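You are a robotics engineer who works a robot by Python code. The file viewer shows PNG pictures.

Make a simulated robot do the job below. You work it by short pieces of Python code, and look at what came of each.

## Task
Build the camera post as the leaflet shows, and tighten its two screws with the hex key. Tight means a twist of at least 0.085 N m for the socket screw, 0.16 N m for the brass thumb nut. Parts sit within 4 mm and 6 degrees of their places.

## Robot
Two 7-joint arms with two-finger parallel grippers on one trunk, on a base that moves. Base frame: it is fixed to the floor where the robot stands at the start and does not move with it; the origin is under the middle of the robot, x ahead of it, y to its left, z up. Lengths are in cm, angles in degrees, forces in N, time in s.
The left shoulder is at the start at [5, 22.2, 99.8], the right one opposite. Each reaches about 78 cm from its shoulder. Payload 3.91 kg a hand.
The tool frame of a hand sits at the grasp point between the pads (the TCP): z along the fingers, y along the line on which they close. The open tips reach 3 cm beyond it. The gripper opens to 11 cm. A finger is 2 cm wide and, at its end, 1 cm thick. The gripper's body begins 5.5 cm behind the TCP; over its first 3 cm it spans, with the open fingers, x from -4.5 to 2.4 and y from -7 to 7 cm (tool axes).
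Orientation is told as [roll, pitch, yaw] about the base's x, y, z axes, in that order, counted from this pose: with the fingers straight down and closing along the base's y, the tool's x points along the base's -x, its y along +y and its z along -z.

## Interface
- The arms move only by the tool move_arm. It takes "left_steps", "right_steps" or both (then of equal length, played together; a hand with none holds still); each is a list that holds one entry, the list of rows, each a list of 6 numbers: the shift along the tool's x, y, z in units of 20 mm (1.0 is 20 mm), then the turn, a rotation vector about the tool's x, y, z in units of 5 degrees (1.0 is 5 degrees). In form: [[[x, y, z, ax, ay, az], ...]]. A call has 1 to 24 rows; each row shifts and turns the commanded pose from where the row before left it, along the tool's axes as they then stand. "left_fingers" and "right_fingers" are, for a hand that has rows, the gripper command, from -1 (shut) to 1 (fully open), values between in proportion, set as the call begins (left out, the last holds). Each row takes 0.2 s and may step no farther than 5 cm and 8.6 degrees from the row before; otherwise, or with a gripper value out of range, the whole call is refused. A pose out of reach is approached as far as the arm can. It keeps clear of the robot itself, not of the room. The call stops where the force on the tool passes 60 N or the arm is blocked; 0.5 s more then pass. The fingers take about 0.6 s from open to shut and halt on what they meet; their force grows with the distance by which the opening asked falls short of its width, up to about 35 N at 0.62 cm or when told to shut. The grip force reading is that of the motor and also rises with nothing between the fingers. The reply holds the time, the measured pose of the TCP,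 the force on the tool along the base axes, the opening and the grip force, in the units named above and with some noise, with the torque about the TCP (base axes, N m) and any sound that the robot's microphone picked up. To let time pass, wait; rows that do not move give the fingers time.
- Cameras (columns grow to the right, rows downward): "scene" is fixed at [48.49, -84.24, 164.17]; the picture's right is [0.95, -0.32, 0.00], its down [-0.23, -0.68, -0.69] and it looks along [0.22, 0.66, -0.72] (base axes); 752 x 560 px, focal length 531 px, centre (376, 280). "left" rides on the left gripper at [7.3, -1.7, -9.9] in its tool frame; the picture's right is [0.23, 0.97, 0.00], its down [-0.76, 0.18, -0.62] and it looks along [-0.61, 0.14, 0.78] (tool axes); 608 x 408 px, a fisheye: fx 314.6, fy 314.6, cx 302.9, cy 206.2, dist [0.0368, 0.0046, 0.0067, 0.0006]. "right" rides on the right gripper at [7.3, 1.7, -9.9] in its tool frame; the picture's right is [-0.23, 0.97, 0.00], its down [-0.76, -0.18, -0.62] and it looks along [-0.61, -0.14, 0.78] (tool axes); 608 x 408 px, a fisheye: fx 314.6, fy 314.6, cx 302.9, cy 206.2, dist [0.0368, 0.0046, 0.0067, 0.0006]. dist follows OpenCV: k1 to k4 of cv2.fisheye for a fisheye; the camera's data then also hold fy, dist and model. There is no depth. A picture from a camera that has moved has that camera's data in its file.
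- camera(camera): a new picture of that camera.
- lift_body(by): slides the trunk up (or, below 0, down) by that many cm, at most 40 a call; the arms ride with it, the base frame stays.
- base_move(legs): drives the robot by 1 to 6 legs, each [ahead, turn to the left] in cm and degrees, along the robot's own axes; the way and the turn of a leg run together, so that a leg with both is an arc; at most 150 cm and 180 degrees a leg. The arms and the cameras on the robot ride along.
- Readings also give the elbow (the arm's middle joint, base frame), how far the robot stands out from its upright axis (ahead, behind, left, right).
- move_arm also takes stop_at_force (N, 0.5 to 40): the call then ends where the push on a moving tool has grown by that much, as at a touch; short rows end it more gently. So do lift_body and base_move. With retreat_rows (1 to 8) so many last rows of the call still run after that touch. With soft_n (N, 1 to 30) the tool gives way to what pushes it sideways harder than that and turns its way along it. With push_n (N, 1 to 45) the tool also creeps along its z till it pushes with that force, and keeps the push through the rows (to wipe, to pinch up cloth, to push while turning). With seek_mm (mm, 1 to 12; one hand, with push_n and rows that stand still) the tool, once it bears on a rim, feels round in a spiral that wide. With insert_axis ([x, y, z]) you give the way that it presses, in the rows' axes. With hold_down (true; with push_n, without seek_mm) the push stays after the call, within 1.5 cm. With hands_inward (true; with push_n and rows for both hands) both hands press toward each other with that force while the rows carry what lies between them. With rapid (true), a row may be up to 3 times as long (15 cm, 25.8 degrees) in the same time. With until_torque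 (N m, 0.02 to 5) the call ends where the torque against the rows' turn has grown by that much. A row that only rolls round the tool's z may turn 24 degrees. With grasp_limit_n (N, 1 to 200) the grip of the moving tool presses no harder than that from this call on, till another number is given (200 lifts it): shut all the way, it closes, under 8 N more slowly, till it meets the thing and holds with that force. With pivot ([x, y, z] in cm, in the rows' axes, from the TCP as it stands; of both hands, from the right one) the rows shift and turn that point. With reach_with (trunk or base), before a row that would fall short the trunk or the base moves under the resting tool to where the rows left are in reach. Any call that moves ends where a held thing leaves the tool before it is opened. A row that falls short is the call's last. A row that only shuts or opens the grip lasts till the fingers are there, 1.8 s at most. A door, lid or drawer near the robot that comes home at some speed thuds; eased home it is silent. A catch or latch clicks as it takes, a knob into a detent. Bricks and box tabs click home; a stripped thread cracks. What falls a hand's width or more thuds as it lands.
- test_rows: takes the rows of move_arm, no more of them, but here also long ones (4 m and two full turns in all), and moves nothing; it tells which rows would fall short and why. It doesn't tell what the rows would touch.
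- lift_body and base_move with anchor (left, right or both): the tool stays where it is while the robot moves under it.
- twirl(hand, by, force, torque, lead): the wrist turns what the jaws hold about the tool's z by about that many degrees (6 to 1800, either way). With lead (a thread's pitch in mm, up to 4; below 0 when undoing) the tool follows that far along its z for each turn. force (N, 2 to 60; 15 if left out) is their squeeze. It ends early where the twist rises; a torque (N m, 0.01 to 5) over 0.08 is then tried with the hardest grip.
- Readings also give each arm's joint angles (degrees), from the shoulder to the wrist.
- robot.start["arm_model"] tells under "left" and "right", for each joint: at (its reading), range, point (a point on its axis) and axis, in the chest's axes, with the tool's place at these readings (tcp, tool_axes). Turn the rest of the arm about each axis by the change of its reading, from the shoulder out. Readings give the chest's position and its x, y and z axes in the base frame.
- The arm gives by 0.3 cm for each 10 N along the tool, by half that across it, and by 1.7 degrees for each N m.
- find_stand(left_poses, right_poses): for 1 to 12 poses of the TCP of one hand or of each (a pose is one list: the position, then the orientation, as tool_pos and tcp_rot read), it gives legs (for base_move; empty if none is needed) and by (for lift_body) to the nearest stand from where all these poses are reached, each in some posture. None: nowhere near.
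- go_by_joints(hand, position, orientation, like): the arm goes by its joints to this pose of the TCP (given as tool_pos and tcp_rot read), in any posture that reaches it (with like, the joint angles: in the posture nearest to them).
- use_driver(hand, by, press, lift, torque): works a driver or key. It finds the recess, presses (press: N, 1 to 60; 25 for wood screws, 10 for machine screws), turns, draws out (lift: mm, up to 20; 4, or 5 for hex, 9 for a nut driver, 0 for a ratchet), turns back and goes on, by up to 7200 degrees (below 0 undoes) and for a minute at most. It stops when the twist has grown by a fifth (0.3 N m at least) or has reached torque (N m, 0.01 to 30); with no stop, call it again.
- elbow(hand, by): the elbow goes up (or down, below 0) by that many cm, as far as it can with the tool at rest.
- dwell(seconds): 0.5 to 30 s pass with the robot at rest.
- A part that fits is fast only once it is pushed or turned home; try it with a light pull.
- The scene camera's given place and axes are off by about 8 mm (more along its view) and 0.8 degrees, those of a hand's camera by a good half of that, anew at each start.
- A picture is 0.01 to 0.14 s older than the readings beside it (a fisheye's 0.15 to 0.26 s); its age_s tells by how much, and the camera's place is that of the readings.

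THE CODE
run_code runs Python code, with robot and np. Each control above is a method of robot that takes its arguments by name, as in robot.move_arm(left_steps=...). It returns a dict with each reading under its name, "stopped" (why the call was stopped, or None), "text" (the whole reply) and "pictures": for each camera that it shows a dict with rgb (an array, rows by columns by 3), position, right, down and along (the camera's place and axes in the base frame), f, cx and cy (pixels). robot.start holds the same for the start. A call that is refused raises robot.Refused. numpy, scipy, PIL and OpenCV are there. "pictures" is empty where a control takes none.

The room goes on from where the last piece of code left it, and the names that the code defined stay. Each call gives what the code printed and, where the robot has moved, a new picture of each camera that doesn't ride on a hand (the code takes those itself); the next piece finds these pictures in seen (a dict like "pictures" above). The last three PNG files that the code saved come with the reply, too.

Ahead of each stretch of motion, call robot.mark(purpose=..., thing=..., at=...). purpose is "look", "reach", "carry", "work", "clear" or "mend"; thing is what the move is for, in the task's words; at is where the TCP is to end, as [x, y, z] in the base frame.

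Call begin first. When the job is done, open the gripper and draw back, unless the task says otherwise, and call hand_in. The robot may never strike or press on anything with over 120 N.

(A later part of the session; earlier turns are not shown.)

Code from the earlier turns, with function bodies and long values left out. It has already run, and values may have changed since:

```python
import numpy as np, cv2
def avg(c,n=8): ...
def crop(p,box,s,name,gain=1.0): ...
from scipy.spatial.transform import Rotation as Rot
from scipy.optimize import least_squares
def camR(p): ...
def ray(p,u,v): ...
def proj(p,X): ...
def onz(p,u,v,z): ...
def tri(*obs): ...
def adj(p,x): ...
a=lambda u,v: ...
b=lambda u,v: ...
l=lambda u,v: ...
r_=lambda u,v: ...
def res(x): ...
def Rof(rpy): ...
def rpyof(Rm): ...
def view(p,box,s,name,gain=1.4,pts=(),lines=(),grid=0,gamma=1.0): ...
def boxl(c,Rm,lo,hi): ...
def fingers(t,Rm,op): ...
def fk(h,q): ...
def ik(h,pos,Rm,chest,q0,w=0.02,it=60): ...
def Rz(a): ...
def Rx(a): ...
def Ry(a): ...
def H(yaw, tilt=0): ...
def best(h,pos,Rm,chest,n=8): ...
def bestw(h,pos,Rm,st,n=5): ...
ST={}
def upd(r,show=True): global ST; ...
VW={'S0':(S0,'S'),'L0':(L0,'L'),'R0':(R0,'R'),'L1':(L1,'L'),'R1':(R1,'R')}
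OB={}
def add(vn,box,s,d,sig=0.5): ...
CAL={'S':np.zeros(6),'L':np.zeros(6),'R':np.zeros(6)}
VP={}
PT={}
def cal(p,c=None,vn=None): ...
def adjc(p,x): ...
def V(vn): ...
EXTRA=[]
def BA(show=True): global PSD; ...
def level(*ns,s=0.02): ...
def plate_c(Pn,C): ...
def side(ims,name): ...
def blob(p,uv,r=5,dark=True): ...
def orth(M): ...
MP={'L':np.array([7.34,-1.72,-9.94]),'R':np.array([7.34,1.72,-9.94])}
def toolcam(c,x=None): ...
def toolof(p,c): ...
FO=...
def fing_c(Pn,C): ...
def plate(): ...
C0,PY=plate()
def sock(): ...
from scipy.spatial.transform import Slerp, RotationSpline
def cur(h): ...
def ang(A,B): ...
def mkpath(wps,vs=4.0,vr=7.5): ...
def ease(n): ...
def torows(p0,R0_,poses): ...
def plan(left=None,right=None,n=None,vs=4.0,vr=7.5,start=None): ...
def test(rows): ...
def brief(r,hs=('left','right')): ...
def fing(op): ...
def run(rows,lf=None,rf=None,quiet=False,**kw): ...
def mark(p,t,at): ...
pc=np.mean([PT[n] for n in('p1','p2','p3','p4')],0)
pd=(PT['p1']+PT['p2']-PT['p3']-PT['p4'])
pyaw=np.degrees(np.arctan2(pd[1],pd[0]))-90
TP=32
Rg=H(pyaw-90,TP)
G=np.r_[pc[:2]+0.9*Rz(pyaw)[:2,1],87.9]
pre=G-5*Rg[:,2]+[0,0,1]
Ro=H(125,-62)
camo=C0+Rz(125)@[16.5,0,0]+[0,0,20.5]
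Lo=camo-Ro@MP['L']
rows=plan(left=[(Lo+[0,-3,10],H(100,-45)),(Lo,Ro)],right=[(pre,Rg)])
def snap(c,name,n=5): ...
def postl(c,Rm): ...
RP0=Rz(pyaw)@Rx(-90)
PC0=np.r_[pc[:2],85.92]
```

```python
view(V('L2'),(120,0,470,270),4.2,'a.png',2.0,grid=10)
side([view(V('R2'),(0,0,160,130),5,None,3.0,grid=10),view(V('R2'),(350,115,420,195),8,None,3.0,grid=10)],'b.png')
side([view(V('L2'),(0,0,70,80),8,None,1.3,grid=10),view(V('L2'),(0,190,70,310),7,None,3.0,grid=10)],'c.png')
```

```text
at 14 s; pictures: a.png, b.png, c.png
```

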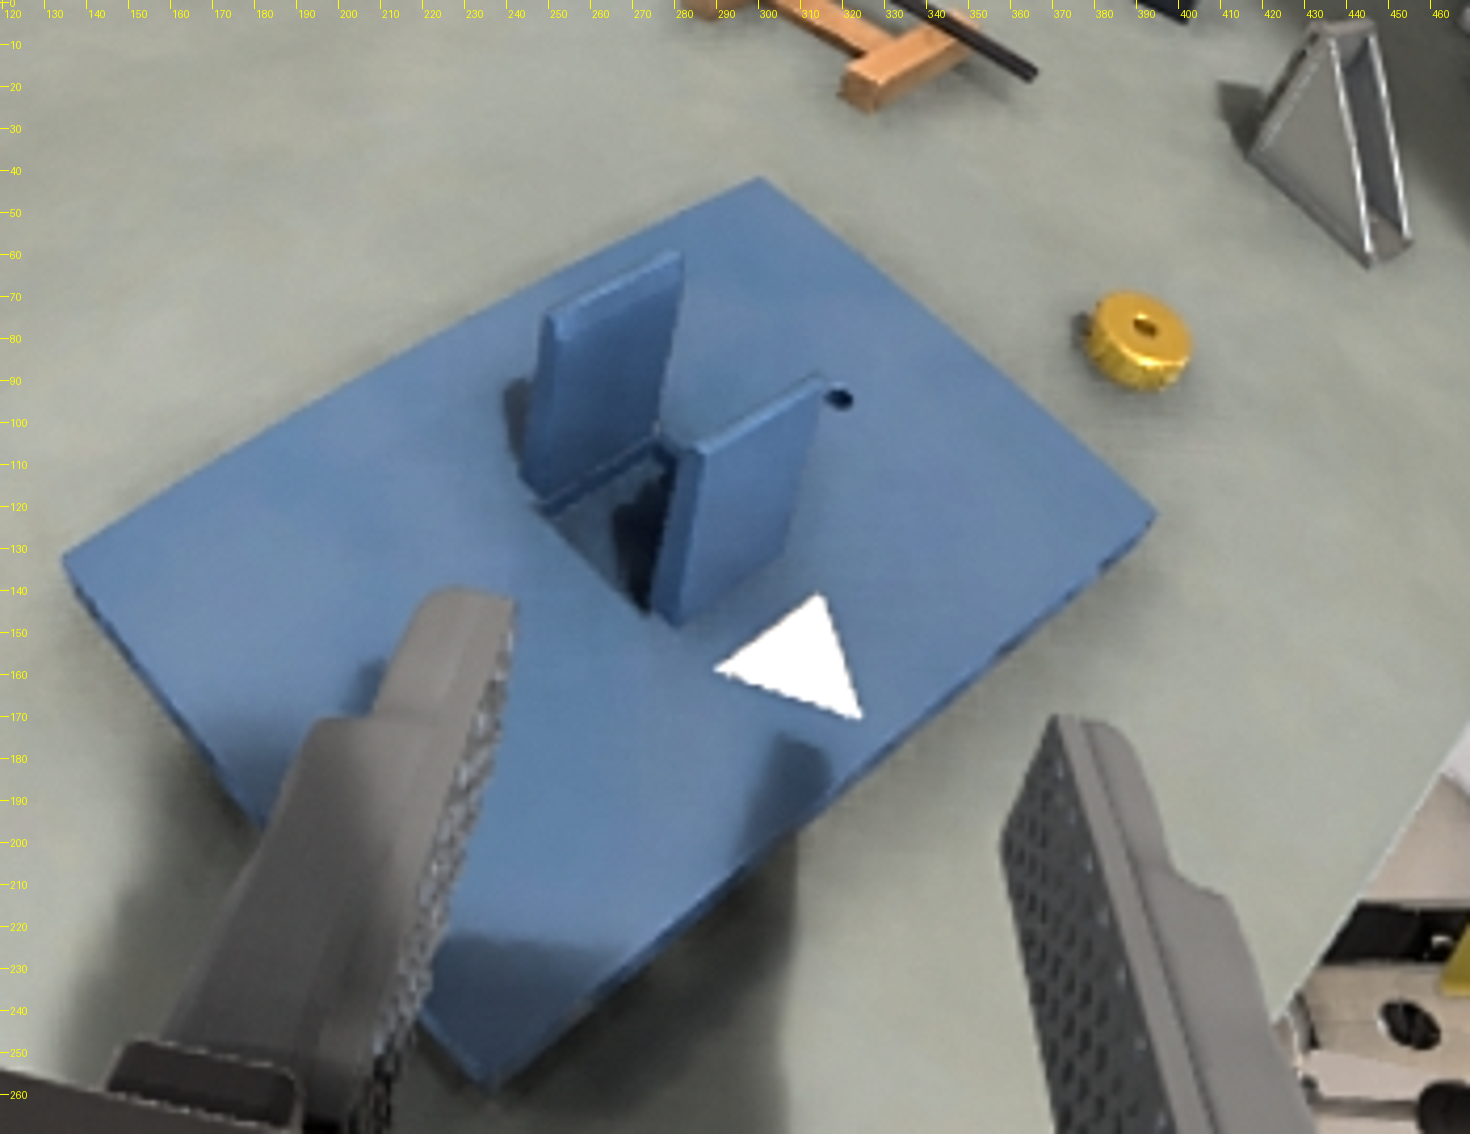

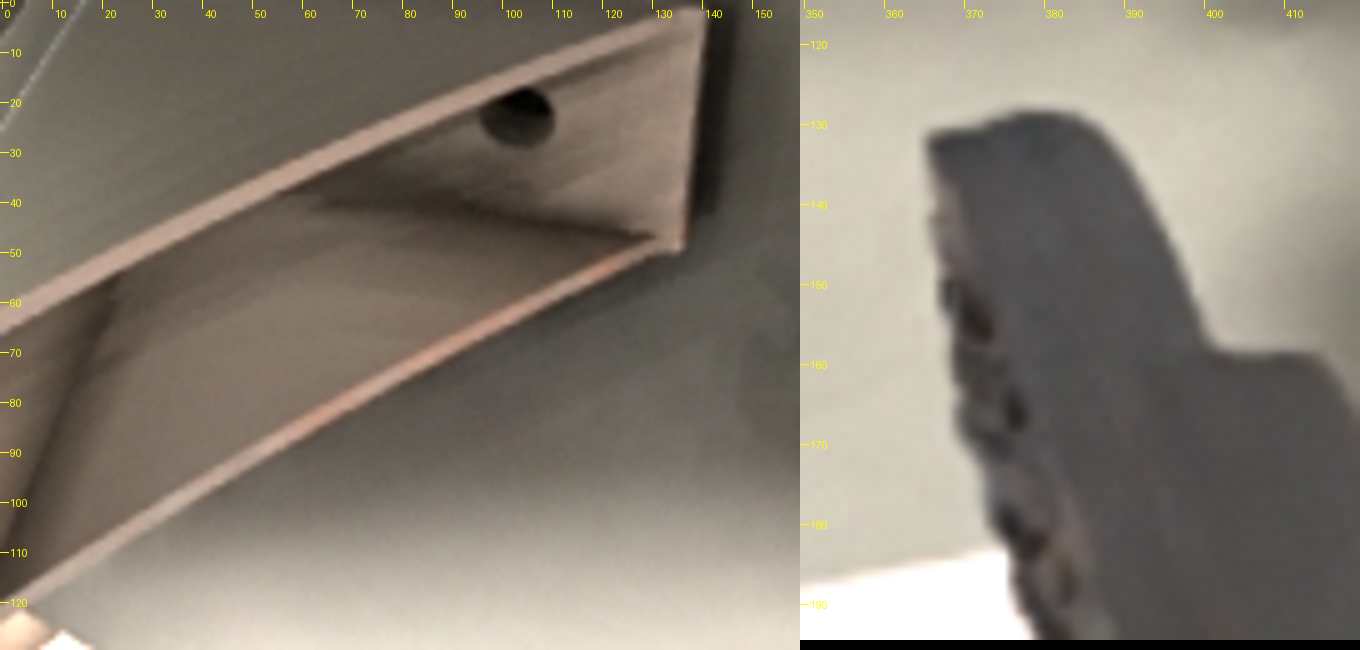

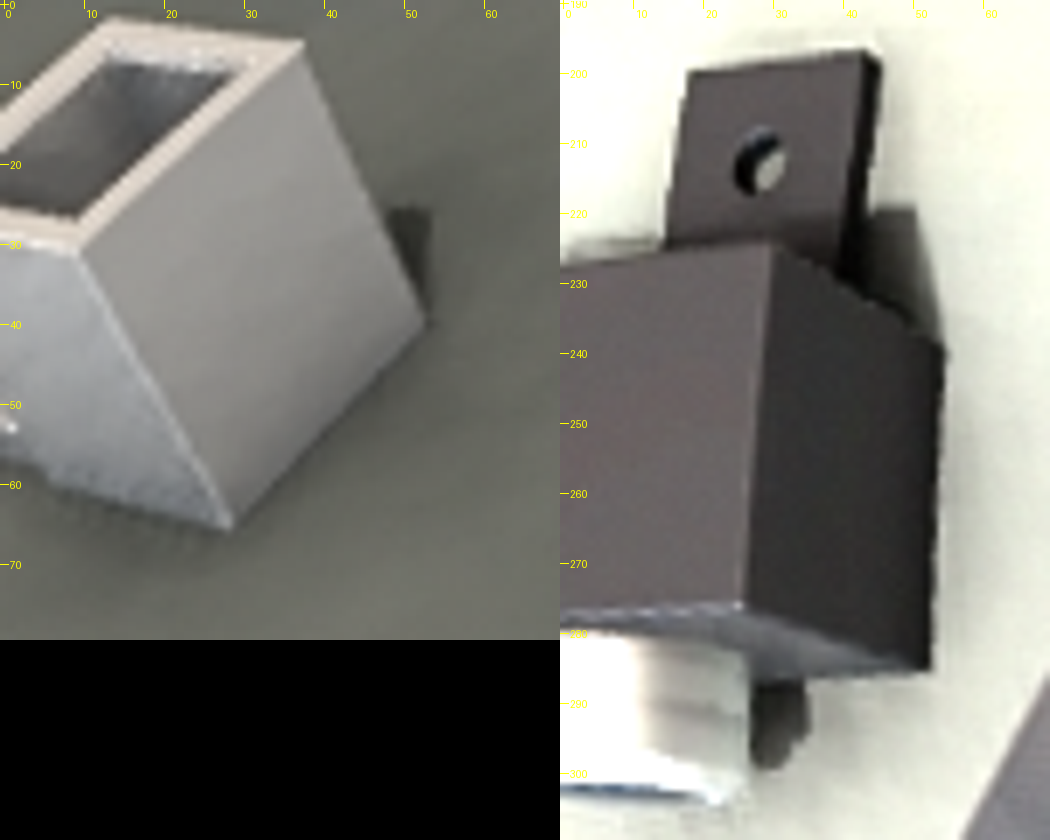

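```python
add('L2',(120,0),4.2,dict(nut=(1145,325),hR=(839,399,.3),cBR=(762,176),cBL=(61,556),cFR=(1158,512),cFL=(487,1080,1),tip=(864,720),triL=(711,669),triR=(820,591),key=(1035,74),b1fR=(1368,262,1),b1fL=(1413,240,1)))
add('L1',(290,35),6,dict(triR=(666,316),triL=(769,361)))
add('L2',(0,190),7,dict(camh=(760-560,161),camT2=(743-560,604),camT1=(776-560,243),camB2=(931-560,671),camB1=(946-560,346),tabA=(865-560,49),tabB=(688-560,72)))
OB['camT1']['L1']=OB['camT1']['L1']
for n in ['camT1','camT2','camT3','camT4']: OB[n].pop('L1',None)
add('L1',(290,35),6,dict(camT1=(1207,820),camT2=(1302,772),camT3=(1346,884),camT4=(1252,944),camB2=(1250,708),camB1=(1154,770),tabA=(1075,862,1),tabB=(1100,914,1)))
add('S0',(310,125),6,dict(camT1=(290,178,1),camT2=(212,160,1),camT3=(256,90),camT4=(331,103),camB2=(211,224,1),camB1=(292,239,1),tabA=(382,234,1),tabB=(399,200,1)))
add('R2',(0,0),5,dict(b2h=(518,117),b2fL=(684,251,1),b2fR=(702,8,1.5)))
add('R2',(140,20),5,dict(slC=(584,1085,1),slAb=(239,785,1),slBb=(378,688,1),q1=(122,408,1.5),q2=(412,310,1.5),q3=(768,1024,1),q4=(897,993,1)))
add('S2',(370,340),3.6,dict(q1=(906-684,243,1),q3=(1121-684,763,1),q4=(1199-684,737,1)))
FO+=[('L',(1,-3.01,3),(120+519/4.2-.5,598/4.2-.5)),('L',(1,3.01,3),(120+1053/4.2-.5,713/4.2-.5)),('L',(-1,3.01,3),(120+999/4.2-.5,845/4.2-.5)),
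     ('R',(1,3.25,3),(350+125/8-.5,115+131/8-.5)),('R',(-1,-3.25,3),(140+494/5-.5,20+868/5-.5))]
EXTRA[0]=level('tip','hR','hL','cFR','cFL','cBR','cBL','triL','triR')
EXTRA.append(level('camT1','camT2','camT3','camT4'));EXTRA.append(level('slAb','slBb','camB1','camB2',s=.05))
BA();print(fing_c(None,CAL).reshape(-1,2).T)
for n in ['hR','hL','slAb','camB1','q1','q3','q4','p1','camT1','camT2','camT3','camT4','camh','tabA','tabB','b2h','b1h']: print(n,PT[n],PSD[n])
C0,PY=plate();print(C0,PY)
```

```text
cost 131.7 n 222
S [-0.73 -0.    0.24 -1.39 -0.65  0.14] [0.34 0.36 0.26 0.19 0.2  0.21]
L [ 0.08 -0.61 -0.03 -0.01 -0.4  -0.28] [0.03 0.03 0.06 0.08 0.08 0.09]
R [ 0.2  -0.21  0.27 -0.07  0.1  -0.13] [0.04 0.04 0.05 0.12 0.11 0.08]
S0 0.39 []
L0 0.28 []
R0 0.42 []
L1 2.16 [('camT1', [-0.6, 1.2]), ('b2fL', [-13.3, -0.2]), ('b2fR', [11.4, -0.1])]
R1 1.61 [('b2fL', [-7.9, 1.0]), ('b2fR', [8.2, -0.1])]
L2 0.28 []
R2 1.02 []
S2 0.67 []
[[-0.04  0.39  0.81 -0.27  1.07  1.68 -0.27 -0.52  0.47  0.   -0.69 -0.54  1.66]
 [-0.5   0.28 -0.71  0.24 -0.44  1.23 -0.45 -0.75  0.38 -0.46  0.54  0.18  0.25]]
hR [72.84 -0.38 86.21] [0.05 0.05 0.06]
hL [73.54 10.63 86.22] [0.06 0.05 0.07]
slAb [ 62.47 -57.8   84.83] [0.11 0.11 0.1 ]
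camB1 [78.23 24.25 84.81] [0.1  0.07 0.11]
q1 [ 69.04 -46.11  87.49] [0.13 0.14 0.16]
q3 [ 68.56 -68.53  87.6 ] [0.14 0.19 0.14]
q4 [ 71.57 -68.58  87.48] [0.12 0.19 0.14]
p1 [ 73.89 -40.03  87.54] [0.08 0.07 0.11]
camT1 [78.22 24.29 88.14] [0.13 0.08 0.15]
camT2 [75.55 26.46 88.14] [0.11 0.1  0.15]
camT3 [78.71 30.52 88.14] [0.14 0.19 0.16]
camT4 [81.49 28.46 88.14] [0.14 0.18 0.16]
camh [81.62 24.92 85.1 ] [0.14 0.09 0.16]
tabA [81.92 23.17 85.  ] [0.2  0.09 0.23]
tabB [83.46 25.2  85.03] [0.22 0.11 0.24]
b2h [ 68.12 -42.07  85.32] [0.07 0.05 0.09]
b1h [ 68.29 -22.89  85.31] [0.06 0.06 0.09]
[73.19  5.13 86.21] -3.6535189877315872
at 14 s; pictures: none, as the robot has not moved
```

```python
OB['b2fL']['R2'],OB['b2fR']['R2']=OB['b2fR']['R2'],OB['b2fL']['R2']
BA(); C0,PY=plate();print(C0,PY,PT['slAb'],PT['camB1'])
from scipy.ndimage import map_coordinates, gaussian_filter
def edgepts(p,A,B,n=12,w=4,t0=.08,t1=.92,sign=0,minG=2.0):
    im=p.get('f32',p['rgb']).astype(float); out=[]
    A=np.array(A,float);B=np.array(B,float)
    for t in np.linspace(t0,t1,n):
        X=A+(B-A)*t; uv=proj(p,X); d=proj(p,X+(B-A)*1e-3)-uv; d/=np.linalg.norm(d); nr=np.array([-d[1],d[0]])
        if not(3<uv[0]<im.shape[1]-4 and 3<uv[1]<im.shape[0]-4): continue
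        s=np.arange(-w-1,w+1.01,.25); prof=0
        for k in(-1.5,-.5,.5,1.5):
            xy=uv+np.outer(s,nr)+k*d
            prof=prof+np.stack([map_coordinates(im[...,c],[xy[:,1],xy[:,0]],order=1,mode='nearest') for c in range(3)],1)/4
        g=(prof[4:]-prof[:-4]); ss=s[2:-2]
        gm=np.linalg.norm(g,axis=1) if sign==0 else sign*g.sum(1)/np.sqrt(3)
        gw=gm*np.exp(-.5*(ss/(1.3*w))**2); i=int(np.argmax(gw))
        if gm[i]<minG or i<2 or i>len(ss)-3: continue
        ww=np.clip(gm[max(i-3,0):i+4]-.6*gm[i],0,None); off=(ww*ss[max(i-3,0):i+4]).sum()/ww.sum()
        out.append((t,uv+off*nr,nr))
    return out
def fitedges(model,x0,sig,ws=(5,3,2),show=True,n=12):
    # model(x)-> list of (pic,A,B[,t0,t1])
    x=np.array(x0,float)
    for w in ws:
        E=[edgepts(e[0],e[1],e[2],n,w,*e[3:]) for e in model(x)]
        def res(y):
            r=[]
            for e,ep in zip(model(y),E):
                if not ep: continue
                t=np.array([q[0] for q in ep]);X=np.array(e[1])+np.outer(t,np.array(e[2])-np.array(e[1]))
                r.append(((proj(e[0],X)-np.array([q[1] for q in ep]))*np.array([q[2] for q in ep])).sum(1)/.5)
            return np.r_[np.concatenate(r),(y-x0)/sig]
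        s=least_squares(res,x,loss='soft_l1'); x=s.x
    if show:
        k=0;o=[]
        for ep in E: o.append((len(ep),round(float(np.median(s.fun[k:k+len(ep)])*.5),1) if ep else None));k+=len(ep)
        print('x',np.round(x,3).tolist(),'sd',np.sqrt(np.diag(np.linalg.inv(s.jac.T@s.jac))),o)
    return x
ZT=84.65
pR,pS=V('R2'),V('S2')
def m(x):
    c=np.array([x[0],x[1],x[3]]);Rm=Rz(x[2]);T=lambda *v:c+Rm@np.array(v)
    return [(pR,T(-1.47,11,1.47),T(-1.47,-11,1.47),.03,.3),(pR,T(-1.47,11,1.47),T(-1.47,-11,1.47),.5,.95),(pR,T(1.47,11,-1.47),T(1.47,-11,-1.47),.03,.6),(pR,T(.41,11,1.5),T(.41,-11,1.5),.03,.9),
            (pR,T(-1.5,11,1.5),T(-1.5,11,.4)),(pR,T(-1.5,-11,1.5),T(-.4,-11,1.5)),(pR,T(1.5,-11,1.5),T(.4,-11,1.5)),(pR,T(-1.5,11,-1.5),T(-.4,11,-1.5)),(pR,T(1.5,11,-1.5),T(.4,11,-1.5)),
            (pS,T(1.47,11,1.47),T(1.47,-11,1.47),.25,.95)]
x=fitedges(m,[70.3,-57.3,-1.3,86.1],[1,1,3,.15])
PC0=np.array([x[0],x[1],x[3]]);pyaw=x[2];RP0=Rz(pyaw)@Rx(-90)
side([view(pR,(140,20,340,260),4,None,2.4,lines=postl(PC0,RP0)),view(pS,(400,380,530,560),5,None,1.4,lines=postl(PC0,RP0))],'a.png')
```

```text
cost 61.6 n 222
S [-0.79  0.03  0.24 -1.38 -0.62  0.15] [0.34 0.36 0.26 0.19 0.2  0.21]
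L [ 0.08 -0.61 -0.03  0.01 -0.42 -0.27] [0.03 0.03 0.06 0.08 0.08 0.09]
R [ 0.22 -0.21  0.26 -0.04  0.05 -0.12] [0.04 0.04 0.05 0.12 0.11 0.08]
S0 0.35 []
L0 0.28 []
R0 0.42 []
L1 0.42 [('camT1', [-0.5, 1.2])]
R1 0.3 []
L2 0.29 []
R2 0.44 []
S2 0.69 []
[73.19  5.11 86.2 ] -3.6746864774716386 [ 62.44 -57.82  84.79] [78.25 24.26 84.78]
x [70.423, -56.878, -1.532, 86.241] sd [0.01 0.01 0.08 0.02] [(12, 0.7), (12, 0.2), (12, -0.0), (12, 0.2), (11, 0.5), (12, -0.3), (12, 0.5), (12, 0.1), (12, 0.3), (12, -1.4)]
at 14 s; pictures: a.png
```

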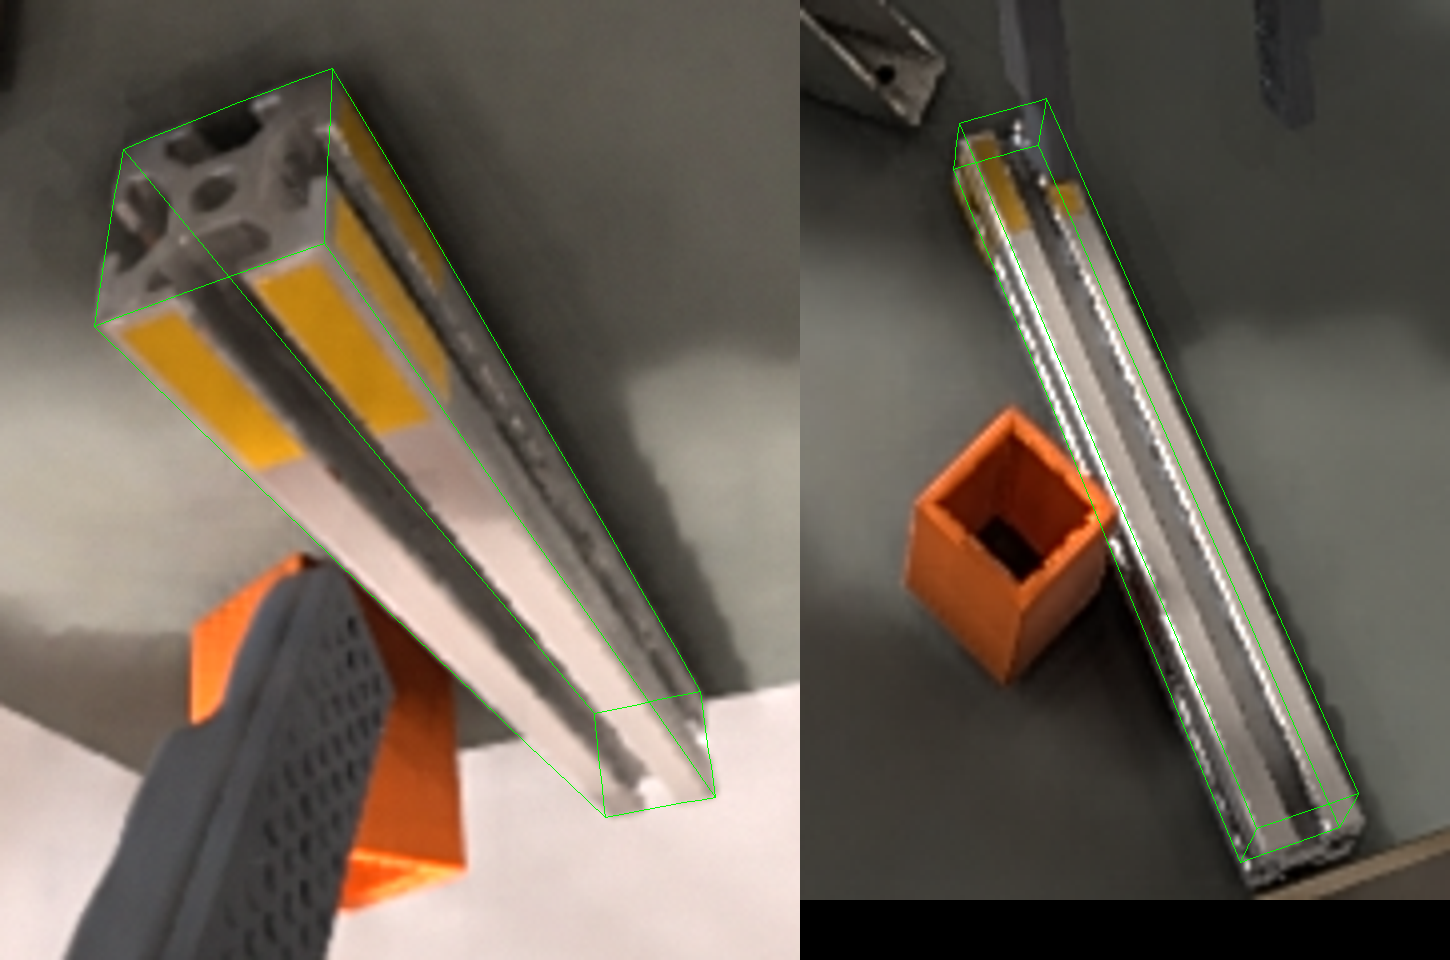

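```python
ZT=84.74
Rg=H(pyaw-90,TP); G=PC0+Rz(pyaw)@[0,3.2,0]; G[0]-=0.05; G[2]=88.2
mark('reach','post',G)
rows=plan(right=[(G+[0.1,1.6,3.8],Rg),(G,Rg)],vs=1.8)
run(rows,rf=5.2)
print(G,rpyof(Rg))
snap('R','R3')
view(V('R3'),(0,0,608,408),2.2,'a.png',1.6,grid=20,lines=postl(PC0,RP0))
```

```text
t 15.3 stopped: None
  right [70.51, -53.46, 88.38] [-0.2, -31.9, -91.7] F [0.6, 0.0, -0.1] T [0.02, -0.01, 0.02] op 5.21 gf 0.0 
    q [-52.7, 131.4, 23.5, 117.4, -101.4, 75.1, -28.2] elb [55.7, -58.79, 123.67]
  > right joints allow a turn about the tool's z of: [200.0, -140.0]
[ 70.46 -53.68  88.2 ] [  0.   -32.   -91.53]
at 15 s; pictures: scene, a.png
```

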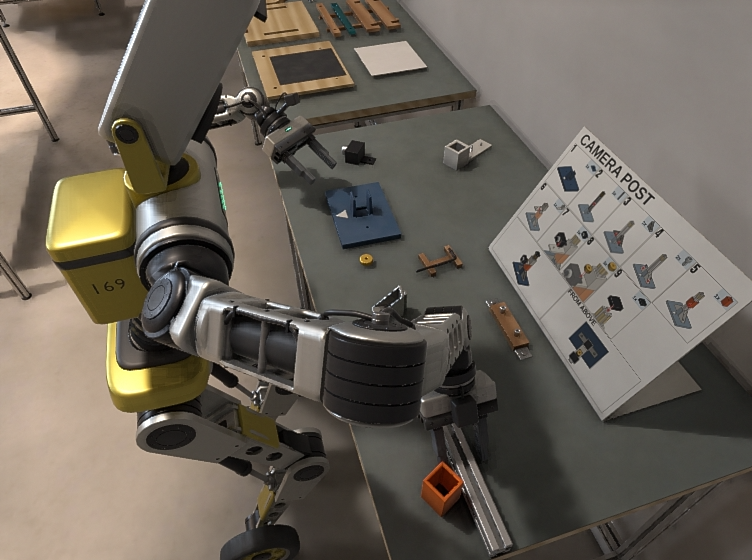

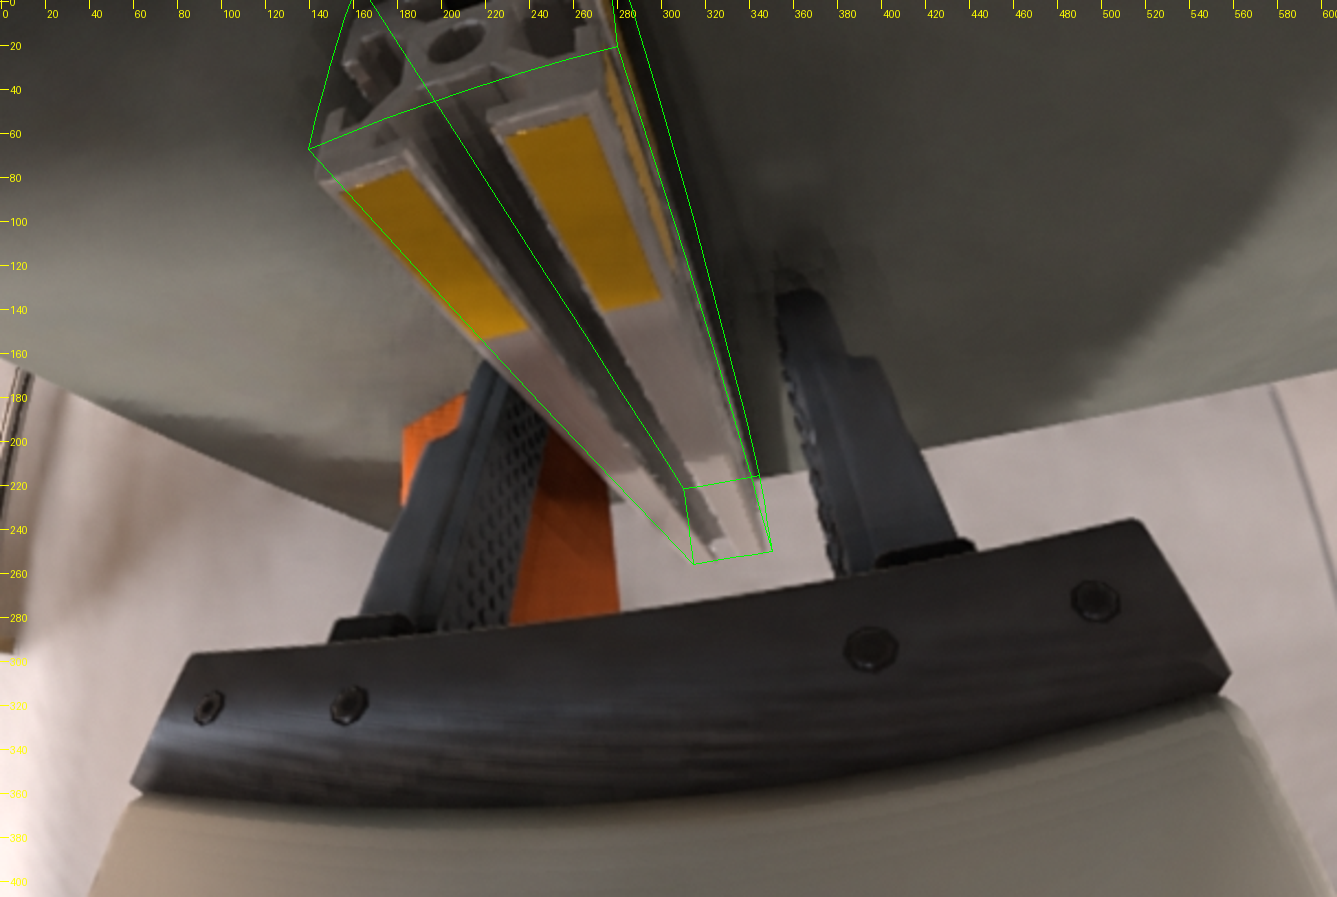

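```python
for n in['R1','R2','R3']:
    t_,R_=toolof(VW[n][0],'R');print(n,t_,rpyof(R_),VW[n][0]['age_s'],VP.get(n))
t_,R_=toolof(VW['L2'][0],'L');print(t_,rpyof(R_),VP['L2'])
p=robot.camera(camera='right')['pictures']['right'];t_,R_=toolof(p,'R');print(t_,rpyof(R_))
pR=V('R3')
def m(x):
    c=np.array([x[0],x[1],x[3]]);Rm=Rz(x[2]);T=lambda *v:c+Rm@np.array(v)
    return [(pR,T(-1.47,11,1.47),T(-1.47,-11,1.47),.03,.9),(pR,T(1.47,11,-1.47),T(1.47,-11,-1.47),.03,.6),(pR,T(.41,11,1.5),T(.41,-11,1.5),.03,.9),(pR,T(-.41,11,1.5),T(-.41,-11,1.5),.03,.9),
            (pR,T(-1.5,-11,1.5),T(-.4,-11,1.5)),(pR,T(1.5,-11,1.5),T(.4,-11,1.5)),(pR,T(-1.5,11,1.45),T(-.4,11,1.45)),(pR,T(1.5,11,1.45),T(.4,11,1.45))]
x=fitedges(m,[70.4,-57.3,-1.5,86.24],[1,1,3,.1])
view(pR,(120,0,400,280),4,'a.png',2.4,lines=postl([x[0],x[1],x[3]],Rz(x[2])@Rx(-90)))
```

```text
R1 [ 70.64 -42.58 118.52] [ 0.01  0.1  -1.1 ] 0.179 [ 0.01  0.04 -0.01 -0.08  0.08 -0.  ]
R2 [ 74.44 -48.07  93.23] [ -0.06 -32.19 -93.92] 0.194 [-0.03 -0.03 -0.02  0.06 -0.05  0.  ]
R3 [ 70.58 -53.55  88.35] [ -0.26 -31.87 -91.61] 0.184 None
[65.1  13.45 95.45] [  0.04  62.21 125.  ] [ 0.01  0.    0.   -0.02  0.04  0.04]
[ 70.58 -53.55  88.35] [ -0.26 -31.87 -91.61]
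x [70.159, -57.413, -1.617, 86.156] sd [0.01 0.01 0.07 0.02] [(12, -0.4), (11, 0.4), (12, 0.0), (11, -0.8), (11, 0.4), (4, 0.0), (12, -0.1), (12, 0.0)]
at 15 s; pictures: a.png
```

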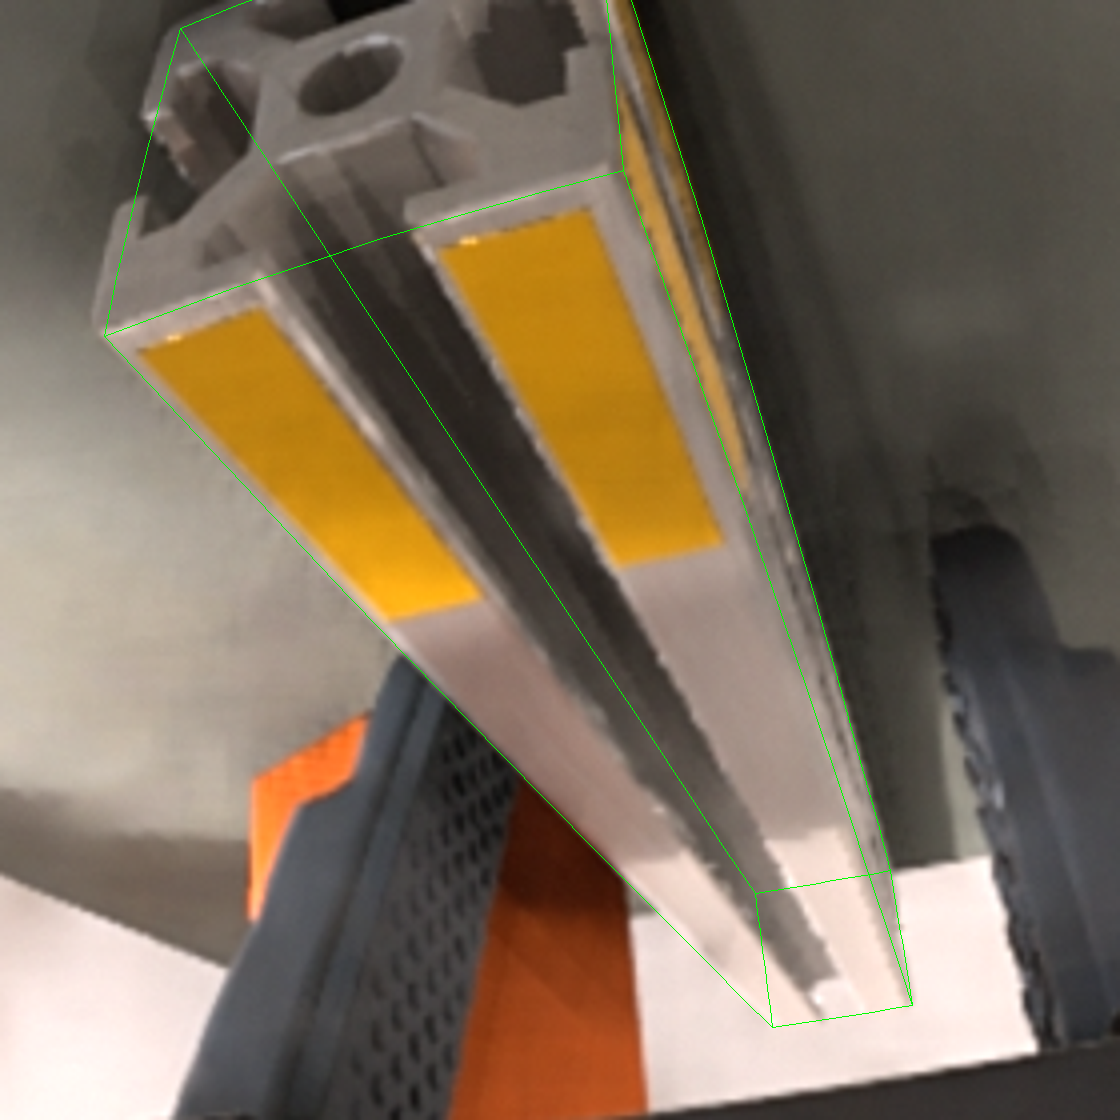

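```python
PC0=np.array([x[0],x[1],86.2]);pyaw=x[2]
Z6=[0.]*6
r=run({'right':[Z6]},rf=0)
tg,Rgm=cur('right')
mark('carry','post',[73.1,3.1,107])
run(plan(right=[(tg+[0.6,1.5,6],Rgm)],vs=2.2))
pR=snap('R','R4')
tn,Rn=toolof(VW['R4'][0],'R')
# post frame in the tool
Rpt=Rgm.T@Rz(rpyof(Rgm)[2]+90)@Rx(-90); cpt=Rgm.T@(PC0-tg); cpt[1]=0
print(cpt,Rpt)
view(pR,(120,0,400,280),4,'a.png',2.4,lines=postl(tn+Rn@cpt,Rn@Rpt))
```

```text
t 16.3 stopped: None
  right [70.52, -53.46, 88.37] [-0.3, -32.0, -91.7] F [-0.5, -0.8, 0.3] T [-0.02, 0.0, 0.0] op 2.99 gf 34.5 
    q [-52.7, 131.4, 23.6, 117.4, -101.4, 75.1, -28.2] elb [55.6, -58.67, 123.83]
  > right joints allow a turn about the tool's z of: [200.0, -140.0]
t 17.9 stopped: None
  right [71.14, -51.69, 94.22] [-0.2, -31.9, -91.7] F [-0.6, 0.1, -2.3] T [0.13, 0.01, 0.01] op 2.99 gf 35.6 
    q [-43.9, 132.4, 26.1, 119.0, -93.1, 81.0, -32.5] elb [53.74, -57.95, 126.65]
  > right joints allow a turn about the tool's z of: [200.0, -140.0]
[-2.21  0.    3.94] [[ 0.    0.53  0.85]
 [ 1.    0.   -0.  ]
 [-0.01  0.85 -0.53]]
at 18 s; pictures: scene, a.png
```

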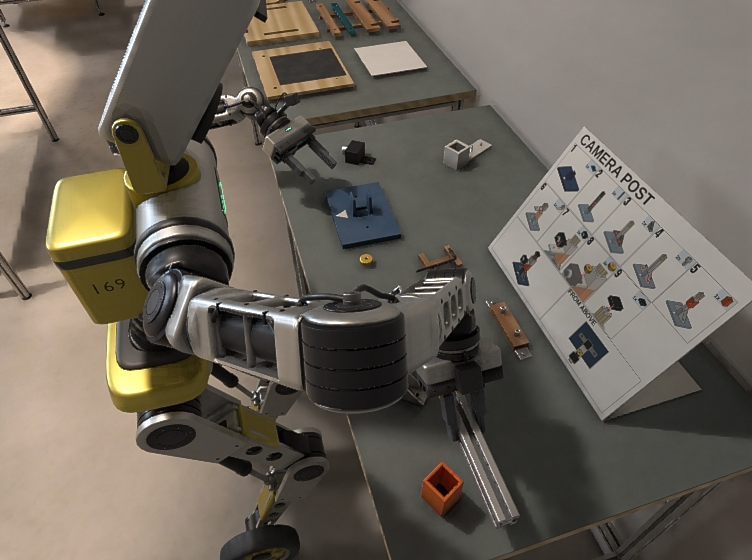

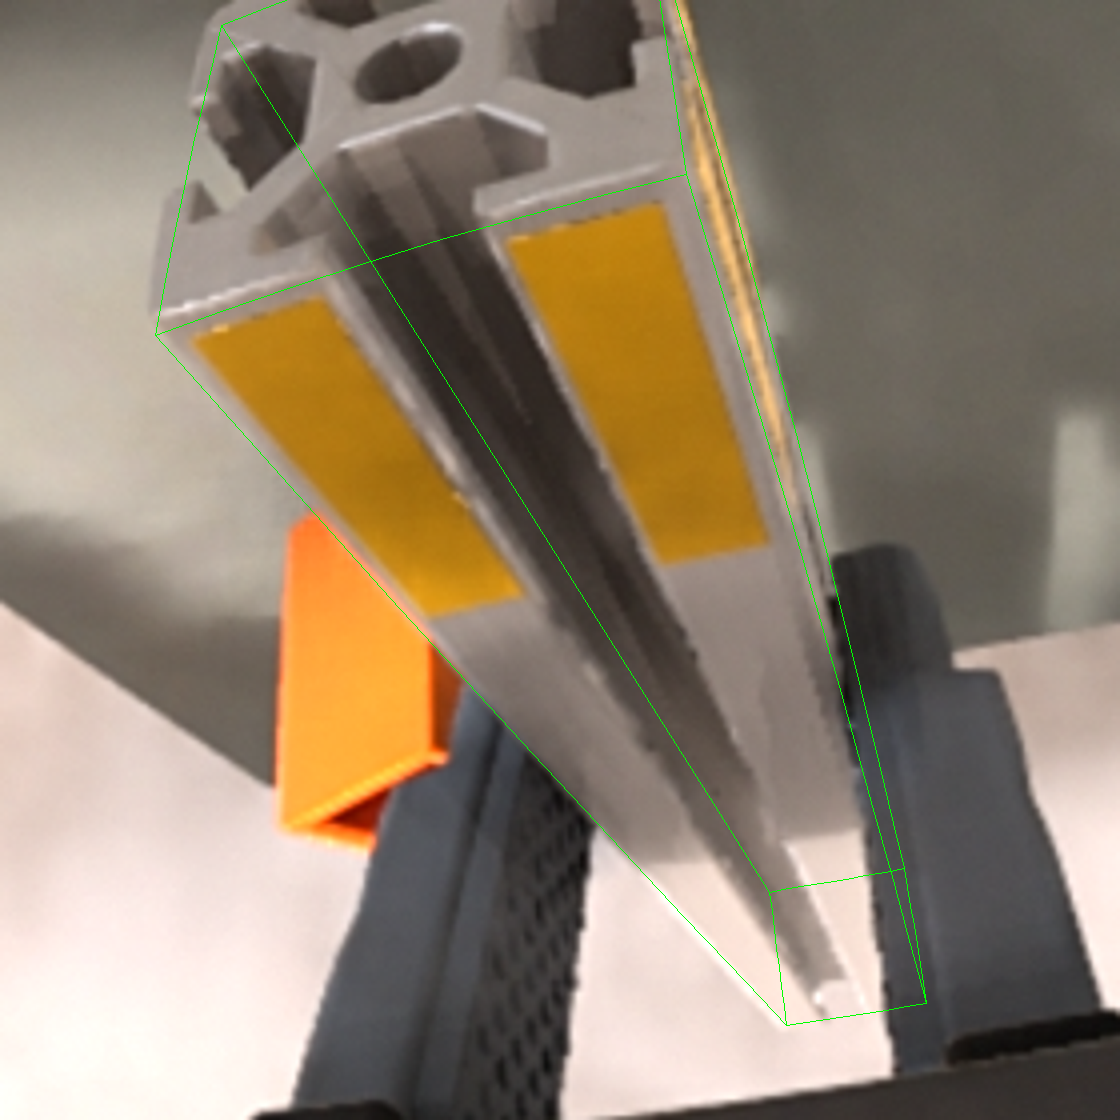

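```python
def toolfor(c,Robj,cin,Rin):
    Rt=Robj@Rin.T; return np.array(c)-Rt@cin,Rt
tI,RI=toolfor([C0[0],C0[1],92.4+11],Rz(PY),cpt,Rpt); print(tI,rpyof(RI))
t0,R0_=cur('right')
Rmid=Slerp([0,1],Rot.from_matrix([R0_,RI]))([.5,.93]).as_matrix()
rows=plan(right=[([72.3,-28,106],Rmid[0]),(tI+[0,-4,2.0],Rmid[1]),(tI,RI)],vs=3.6,vr=6)
r=test(rows)
if 'every row' in r['text']:
    mark('carry','post',tI); run(rows)
    pL=snap('L','L5');pR=snap('R','R5')
    tn,Rn=toolof(VW['R5'][0],'R');print(tn,rpyof(Rn))
    ln=postl(tn+Rn@cpt,Rn@Rpt)+sock()
    view(pL,(120,0,470,270),4,'a.png',1.8,lines=ln,grid=10);view(pR,(150,0,450,300),4,'b.png',1.8,lines=ln,grid=10)
```

```text
[ 73.08   2.94 107.36] [ -0.3   58.   -93.67]
{'right': 18} right hand would fall short: row 13, 14, 15, 16, 17 (row 13: joint 1, 2 at its end (1 is at the shoulder); short by 2.4 cm and 3.0 degrees; another posture of the arm reaches the last pose; with reach_with the robot looks for a place from which the rows are in reach)
at 18 s; pictures: scene
```

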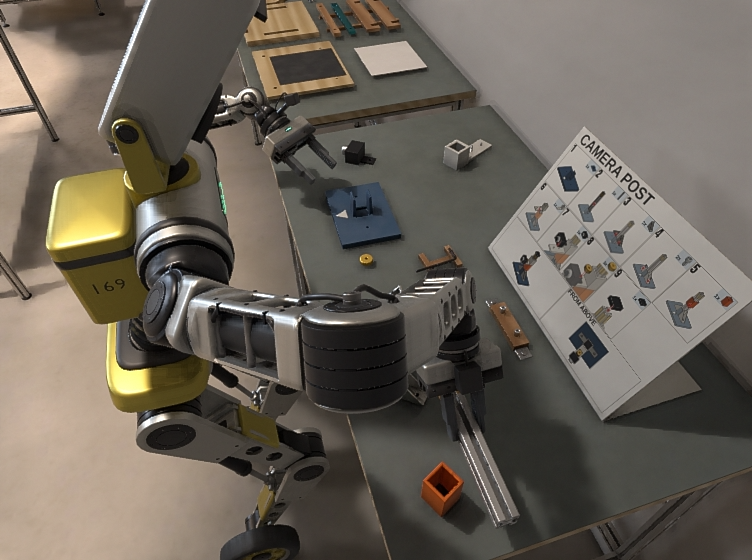

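```python
def chestT():
    return np.array(ST['chest position'],float),orth(np.array(ST['chest axes'],float).T)
def FK(h,q):
    c,Q=chestT(); p,Rm,pts,_=fk(h,q); return c+Q@p,Q@Rm,pts@Q.T+c
def IK(h,pos,Rm,q0):
    c,Q=chestT(); q,e,el,mg=ik(h,Q.T@(np.array(pos)-c),Q.T@Rm,np.zeros(3),q0); return q,e,Q@el+c,mg
q0=np.array(ST['right_joint angles'])
print(FK('right',q0)[0],cur('right')[0])
for tgt,Rt,seed in [(tI+[0,-2,2.5],RI,[68,11,-79,96,-103,34,-8]),(tI+[0,-2,2.5],RI,[100,0,-110,96,-70,20,-38]),(tI+[0,-2,2.5],RI,[50,10,-50,96,-110,34,-8])]:
    q1,e,el,mg=IK('right',tgt,Rt,seed); print('goal',q1,e,el)
    for s in np.linspace(0,1,9):
        p,Rm,pts=FK('right',q0+(q1-q0)*s); c=p+Rm@cpt; ax=(Rm@Rpt)[:,2]
        print('  ',np.round(p),'bot',np.round(c-11*ax),'top',np.round(c+11*ax),'wr',np.round(pts[5]),'el',np.round(pts[3]))
```

```text
[ 71.07 -51.83  94.22] [ 71.14 -51.69  94.22]
goal [ 90.04  14.88 -76.53 101.05 -85.95  45.24  -1.41] 4.587603762447856e-14 [ 67.95 -42.91 113.26]
   [ 71. -52.  94.] bot [ 71. -67.  92.] top [ 71. -45.  92.] wr [ 71. -42. 110.] el [ 54. -58. 126.]
   [ 70. -57.  95.] bot [ 66. -71.  90.] top [ 73. -50.  95.] wr [ 70. -51. 113.] el [ 47. -63. 125.]
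   [ 70. -58.  93.] bot [ 64. -68.  84.] top [ 74. -53.  95.] wr [ 68. -56. 112.] el [ 41. -66. 119.]
   [ 73. -55.  91.] bot [ 67. -60.  78.] top [ 77. -50.  95.] wr [ 68. -58. 109.] el [ 40. -66. 112.]
   [ 77. -46.  91.] bot [ 73. -48.  76.] top [ 81. -44.  96.] wr [ 70. -55. 106.] el [ 44. -65. 105.]
   [ 82. -35.  94.] bot [ 79. -33.  79.] top [ 85. -33. 100.] wr [ 74. -47. 107.] el [ 50. -62. 101.]
   [ 83. -22. 100.] bot [ 81. -19.  86.] top [ 85. -21. 107.] wr [ 77. -37. 110.] el [ 58. -57. 101.]
   [ 80.  -9. 107.] bot [79. -6. 92.] top [ 81.  -8. 114.] wr [ 77. -26. 116.] el [ 64. -50. 106.]
   [ 73.   1. 110.] bot [73.  3. 95.] top [ 73.   3. 117.] wr [ 72. -15. 120.] el [ 68. -43. 113.]
goal [ 97.13  16.03 -84.36 101.05 -79.25  38.16  -2.79] 4.8813411323275717e-14 [ 67.59 -43.45 116.58]
   [ 71. -52.  94.] bot [ 71. -67.  92.] top [ 71. -45.  92.] wr [ 71. -42. 110.] el [ 54. -58. 126.]
   [ 70. -57.  95.] bot [ 66. -70.  89.] top [ 73. -50.  95.] wr [ 70. -51. 113.] el [ 46. -63. 125.]
   [ 70. -58.  93.] bot [ 64. -68.  83.] top [ 74. -52.  95.] wr [ 68. -56. 112.] el [ 41. -66. 119.]
   [ 73. -54.  91.] bot [ 68. -59.  78.] top [ 77. -50.  96.] wr [ 68. -58. 109.] el [ 40. -66. 112.]
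   [ 78. -45.  92.] bot [ 74. -46.  77.] top [ 82. -43.  97.] wr [ 71. -54. 107.] el [ 44. -65. 105.]
   [ 82. -33.  96.] bot [ 80. -31.  81.] top [ 85. -32. 102.] wr [ 75. -47. 107.] el [ 51. -62. 102.]
   [ 83. -21. 102.] bot [ 81. -16.  88.] top [ 85. -20. 109.] wr [ 77. -36. 111.] el [ 59. -57. 103.]
   [ 79.  -9. 108.] bot [78. -5. 93.] top [ 81.  -7. 115.] wr [ 76. -25. 116.] el [ 65. -51. 109.]
   [ 73.   1. 110.] bot [73.  3. 95.] top [ 73.   3. 117.] wr [ 72. -15. 120.] el [ 68. -43. 117.]
goal [ 87.77  14.31 -74.03 101.05 -87.92  47.57  -1.24] 3.405206797795778e-14 [ 68.01 -42.64 112.18]
   [ 71. -52.  94.] bot [ 71. -67.  92.] top [ 71. -45.  92.] wr [ 71. -42. 110.] el [ 54. -58. 126.]
   [ 70. -57.  95.] bot [ 66. -71.  90.] top [ 73. -50.  95.] wr [ 70. -51. 113.] el [ 47. -63. 125.]
   [ 70. -58.  93.] bot [ 64. -69.  84.] top [ 74. -53.  95.] wr [ 68. -56. 112.] el [ 42. -66. 119.]
   [ 73. -55.  91.] bot [ 67. -61.  78.] top [ 77. -50.  95.] wr [ 68. -58. 109.] el [ 40. -66. 112.]
   [ 77. -47.  90.] bot [ 73. -49.  76.] top [ 81. -44.  96.] wr [ 70. -55. 106.] el [ 43. -65. 105.]
   [ 82. -35.  94.] bot [ 79. -34.  79.] top [ 85. -34. 100.] wr [ 74. -47. 106.] el [ 50. -62. 101.]
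   [ 83. -22. 100.] bot [ 81. -19.  85.] top [ 85. -21. 107.] wr [ 77. -37. 110.] el [ 58. -56. 101.]
   [ 80. -10. 106.] bot [79. -6. 92.] top [ 81.  -8. 113.] wr [ 77. -26. 115.] el [ 64. -50. 105.]
   [ 73.   1. 110.] bot [73.  3. 95.] top [ 73.   3. 117.] wr [ 72. -15. 120.] el [ 68. -43. 112.]
at 18 s; pictures: none, as the robot has not moved
```

```python
SL=Slerp([0,1],Rot.from_matrix([R0_,RI]))
import itertools
for via,s in [((62,-58,105),.1),((62,-52,107),.35),((64,-47,108),.5),((60,-50,108),.3),((58,-56,108),.2),((64,-55,104),.25),((66,-58,106),.3),((62,-60,104),.0),((60,-44,110),.6),((66,-42,108),.8)]:
    rows=plan(right=[(via,SL(s).as_matrix()),([71,-22,110],SL(max(.75,s)).as_matrix()),(tI+[0,-3,2.0],RI),(tI,RI)],vs=4.5,vr=7.5)
    print(via,s,end=' ');r=test(rows)
```

```text
(62, -58, 105) 0.1 {'right': 20} right hand would fall short: row 17, 18, 19, 20 (row 17: joint 1, 2 at its end (1 is at the shoulder); short by 4.2 cm and 4.0 degrees; another posture of the arm reaches the last pose; with reach_with the robot looks for a place from which the rows are in reach)
(62, -52, 107) 0.35 {'right': 19} right hand would fall short: row 16, 17, 18, 19 (row 16: joint 1, 2 at its end (1 is at the shoulder); short by 4.0 cm and 4.0 degrees; another posture of the arm reaches the last pose; with reach_with the robot looks for a place from which the rows are in reach)
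(64, -47, 108) 0.5 {'right': 19} right hand would fall short: row 16, 17, 18, 19 (row 16: joint 1, 2 at its end (1 is at the shoulder); short by 4.0 cm and 4.0 degrees; another posture of the arm reaches the last pose; with reach_with the robot looks for a place from which the rows are in reach)
(60, -50, 108) 0.3 {'right': 19} right hand would fall short: row 16, 17, 18, 19 (row 16: joint 1, 2 at its end (1 is at the shoulder); short by 4.1 cm and 4.0 degrees; another posture of the arm reaches the last pose; with reach_with the robot looks for a place from which the rows are in reach)
(58, -56, 108) 0.2 {'right': 21} right hand would fall short: row 18, 19, 20, 21 (row 18: joint 1, 2 at its end (1 is at the shoulder); short by 4.1 cm and 4.0 degrees; another posture of the arm reaches the last pose; with reach_with the robot looks for a place from which the rows are in reach)
(64, -55, 104) 0.25 {'right': 19} right hand would fall short: row 16, 17, 18, 19 (row 16: joint 1, 2 at its end (1 is at the shoulder); short by 4.2 cm and 4.0 degrees; another posture of the arm reaches the last pose; with reach_with the robot looks for a place from which the rows are in reach)
(66, -58, 106) 0.3 {'right': 20} right hand would fall short: row 17, 18, 19, 20 (row 17: joint 1, 2 at its end (1 is at the shoulder); short by 4.3 cm and 4.0 degrees; another posture of the arm reaches the last pose; with reach_with the robot looks for a place from which the rows are in reach)
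(62, -60, 104) 0.0 {'right': 21} right hand would fall short: row 18, 19, 20, 21 (row 18: joint 1, 2 at its end (1 is at the shoulder); short by 3.9 cm and 4.0 degrees; another posture of the arm reaches the last pose; with reach_with the robot looks for a place from which the rows are in reach)
(60, -44, 110) 0.6 {'right': 20} right hand would fall short: row 17, 18, 19, 20 (row 17: joint 1, 2 at its end (1 is at the shoulder); short by 4.1 cm and 4.0 degrees; another posture of the arm reaches the last pose; with reach_with the robot looks for a place from which the rows are in reach)
(66, -42, 108) 0.8 {'right': 22} right hand would fall short: row 19, 20, 21, 22 (row 19: joint 1, 2 at its end (1 is at the shoulder); short by 3.3 cm and 2.0 degrees; another posture of the arm reaches the last pose; with reach_with the robot looks for a place from which the rows are in reach)
at 18 s; pictures: scene
```

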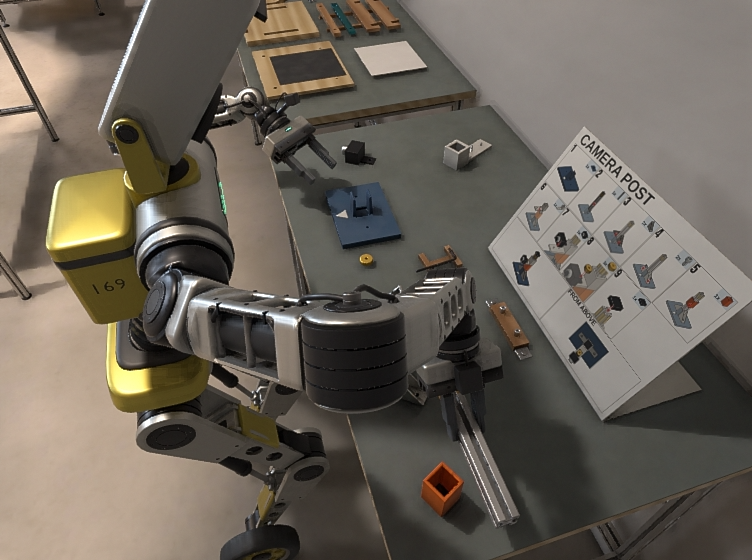

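```python
def simj(h,qa,qb,show=False,obj=None):
    lo=1e9;lt=1e9;xm=0;el=1e9
    for s in np.linspace(0,1,17):
        p,Rm,pts=FK(h,qa+(qb-qa)*s); c=p+Rm@cpt; ax=(Rm@Rpt)[:,2]; b_=c-11*ax
        lo=min(lo,b_[2]);lt=min(lt,p[2]);xm=max(xm,p[0]);el=min(el,pts[3][2])
        if show and round(s*16)%2==0: print('  ',np.round(p),'bot',np.round(b_),'wr',np.round(pts[5]),'el',np.round(pts[3]))
    return np.round([lo,lt,xm,el],1)
for goal in [tI+[0,-3,4],np.array([72,-12,114])]:
  q1,e,el,mg=IK('right',goal,RI,[100,10,-90,96,-70,30,-10])
  for via,s in [((70,-48,110),.2),((70,-46,114),.3),((66,-50,112),.2),((70,-40,116),.5),((64,-52,112),.3),((70,-48,118),.3),((70,-48,114),.1)]:
    qv,e,el,mg=IK('right',via,SL(s).as_matrix(),q0)
    print(goal,via,s,np.round(qv),simj('right',qv,q1))
```

```text
[ 73.08  -0.06 111.36] (70, -48, 110) 0.2 [-16. 131.  28. 113. -62.  89. -52.] [ 88.  103.1  82.9 104.5]
[ 73.08  -0.06 111.36] (70, -46, 114) 0.3 [-14. 131.  31. 107. -53.  92. -55.] [ 90.3 105.3  83.3 104.8]
[ 73.08  -0.06 111.36] (66, -50, 112) 0.2 [ -2. 129.  18. 118. -60.  92. -56.] [ 89.8 104.8  81.8 105.6]
[ 73.08  -0.06 111.36] (70, -40, 116) 0.5 [-16. 128.  39. 106. -40.  86. -52.] [ 93.6 108.2  83.1 104.4]
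[ 73.08  -0.06 111.36] (64, -52, 112) 0.3 [ 11. 126.   5. 117. -55.  90. -64.] [ 90.1 105.2  81.3 106.5]
[ 73.08  -0.06 111.36] (70, -48, 118) 0.3 [-10. 133.  29. 100. -50.  97. -62.] [ 90.6 105.6  84.  105.3]
[ 73.08  -0.06 111.36] (70, -48, 114) 0.1 [-16. 137.  32. 110. -63.  97. -52.] [ 88.8 103.9  83.3 105. ]
[ 72 -12 114] (70, -48, 110) 0.2 [-16. 131.  28. 113. -62.  89. -52.] [ 91.1 106.1  77.5 107.8]
[ 72 -12 114] (70, -46, 114) 0.3 [-14. 131.  31. 107. -53.  92. -55.] [ 93.4 108.5  77.7 108. ]
[ 72 -12 114] (66, -50, 112) 0.2 [ -2. 129.  18. 118. -60.  92. -56.] [ 92.3 107.2  76.5 108.5]
[ 72 -12 114] (70, -40, 116) 0.5 [-16. 128.  39. 106. -40.  86. -52.] [ 96.3 111.2  77.5 107.7]
[ 72 -12 114] (64, -52, 112) 0.3 [ 11. 126.   5. 117. -55.  90. -64.] [ 92.4 107.3  76.2 109.1]
[ 72 -12 114] (70, -48, 118) 0.3 [-10. 133.  29. 100. -50.  97. -62.] [ 94.  109.1  78.3 108.4]
[ 72 -12 114] (70, -48, 114) 0.1 [-16. 137.  32. 110. -63.  97. -52.] [ 92.2 107.2  77.8 108.3]
at 18 s; pictures: none, as the robot has not moved
```

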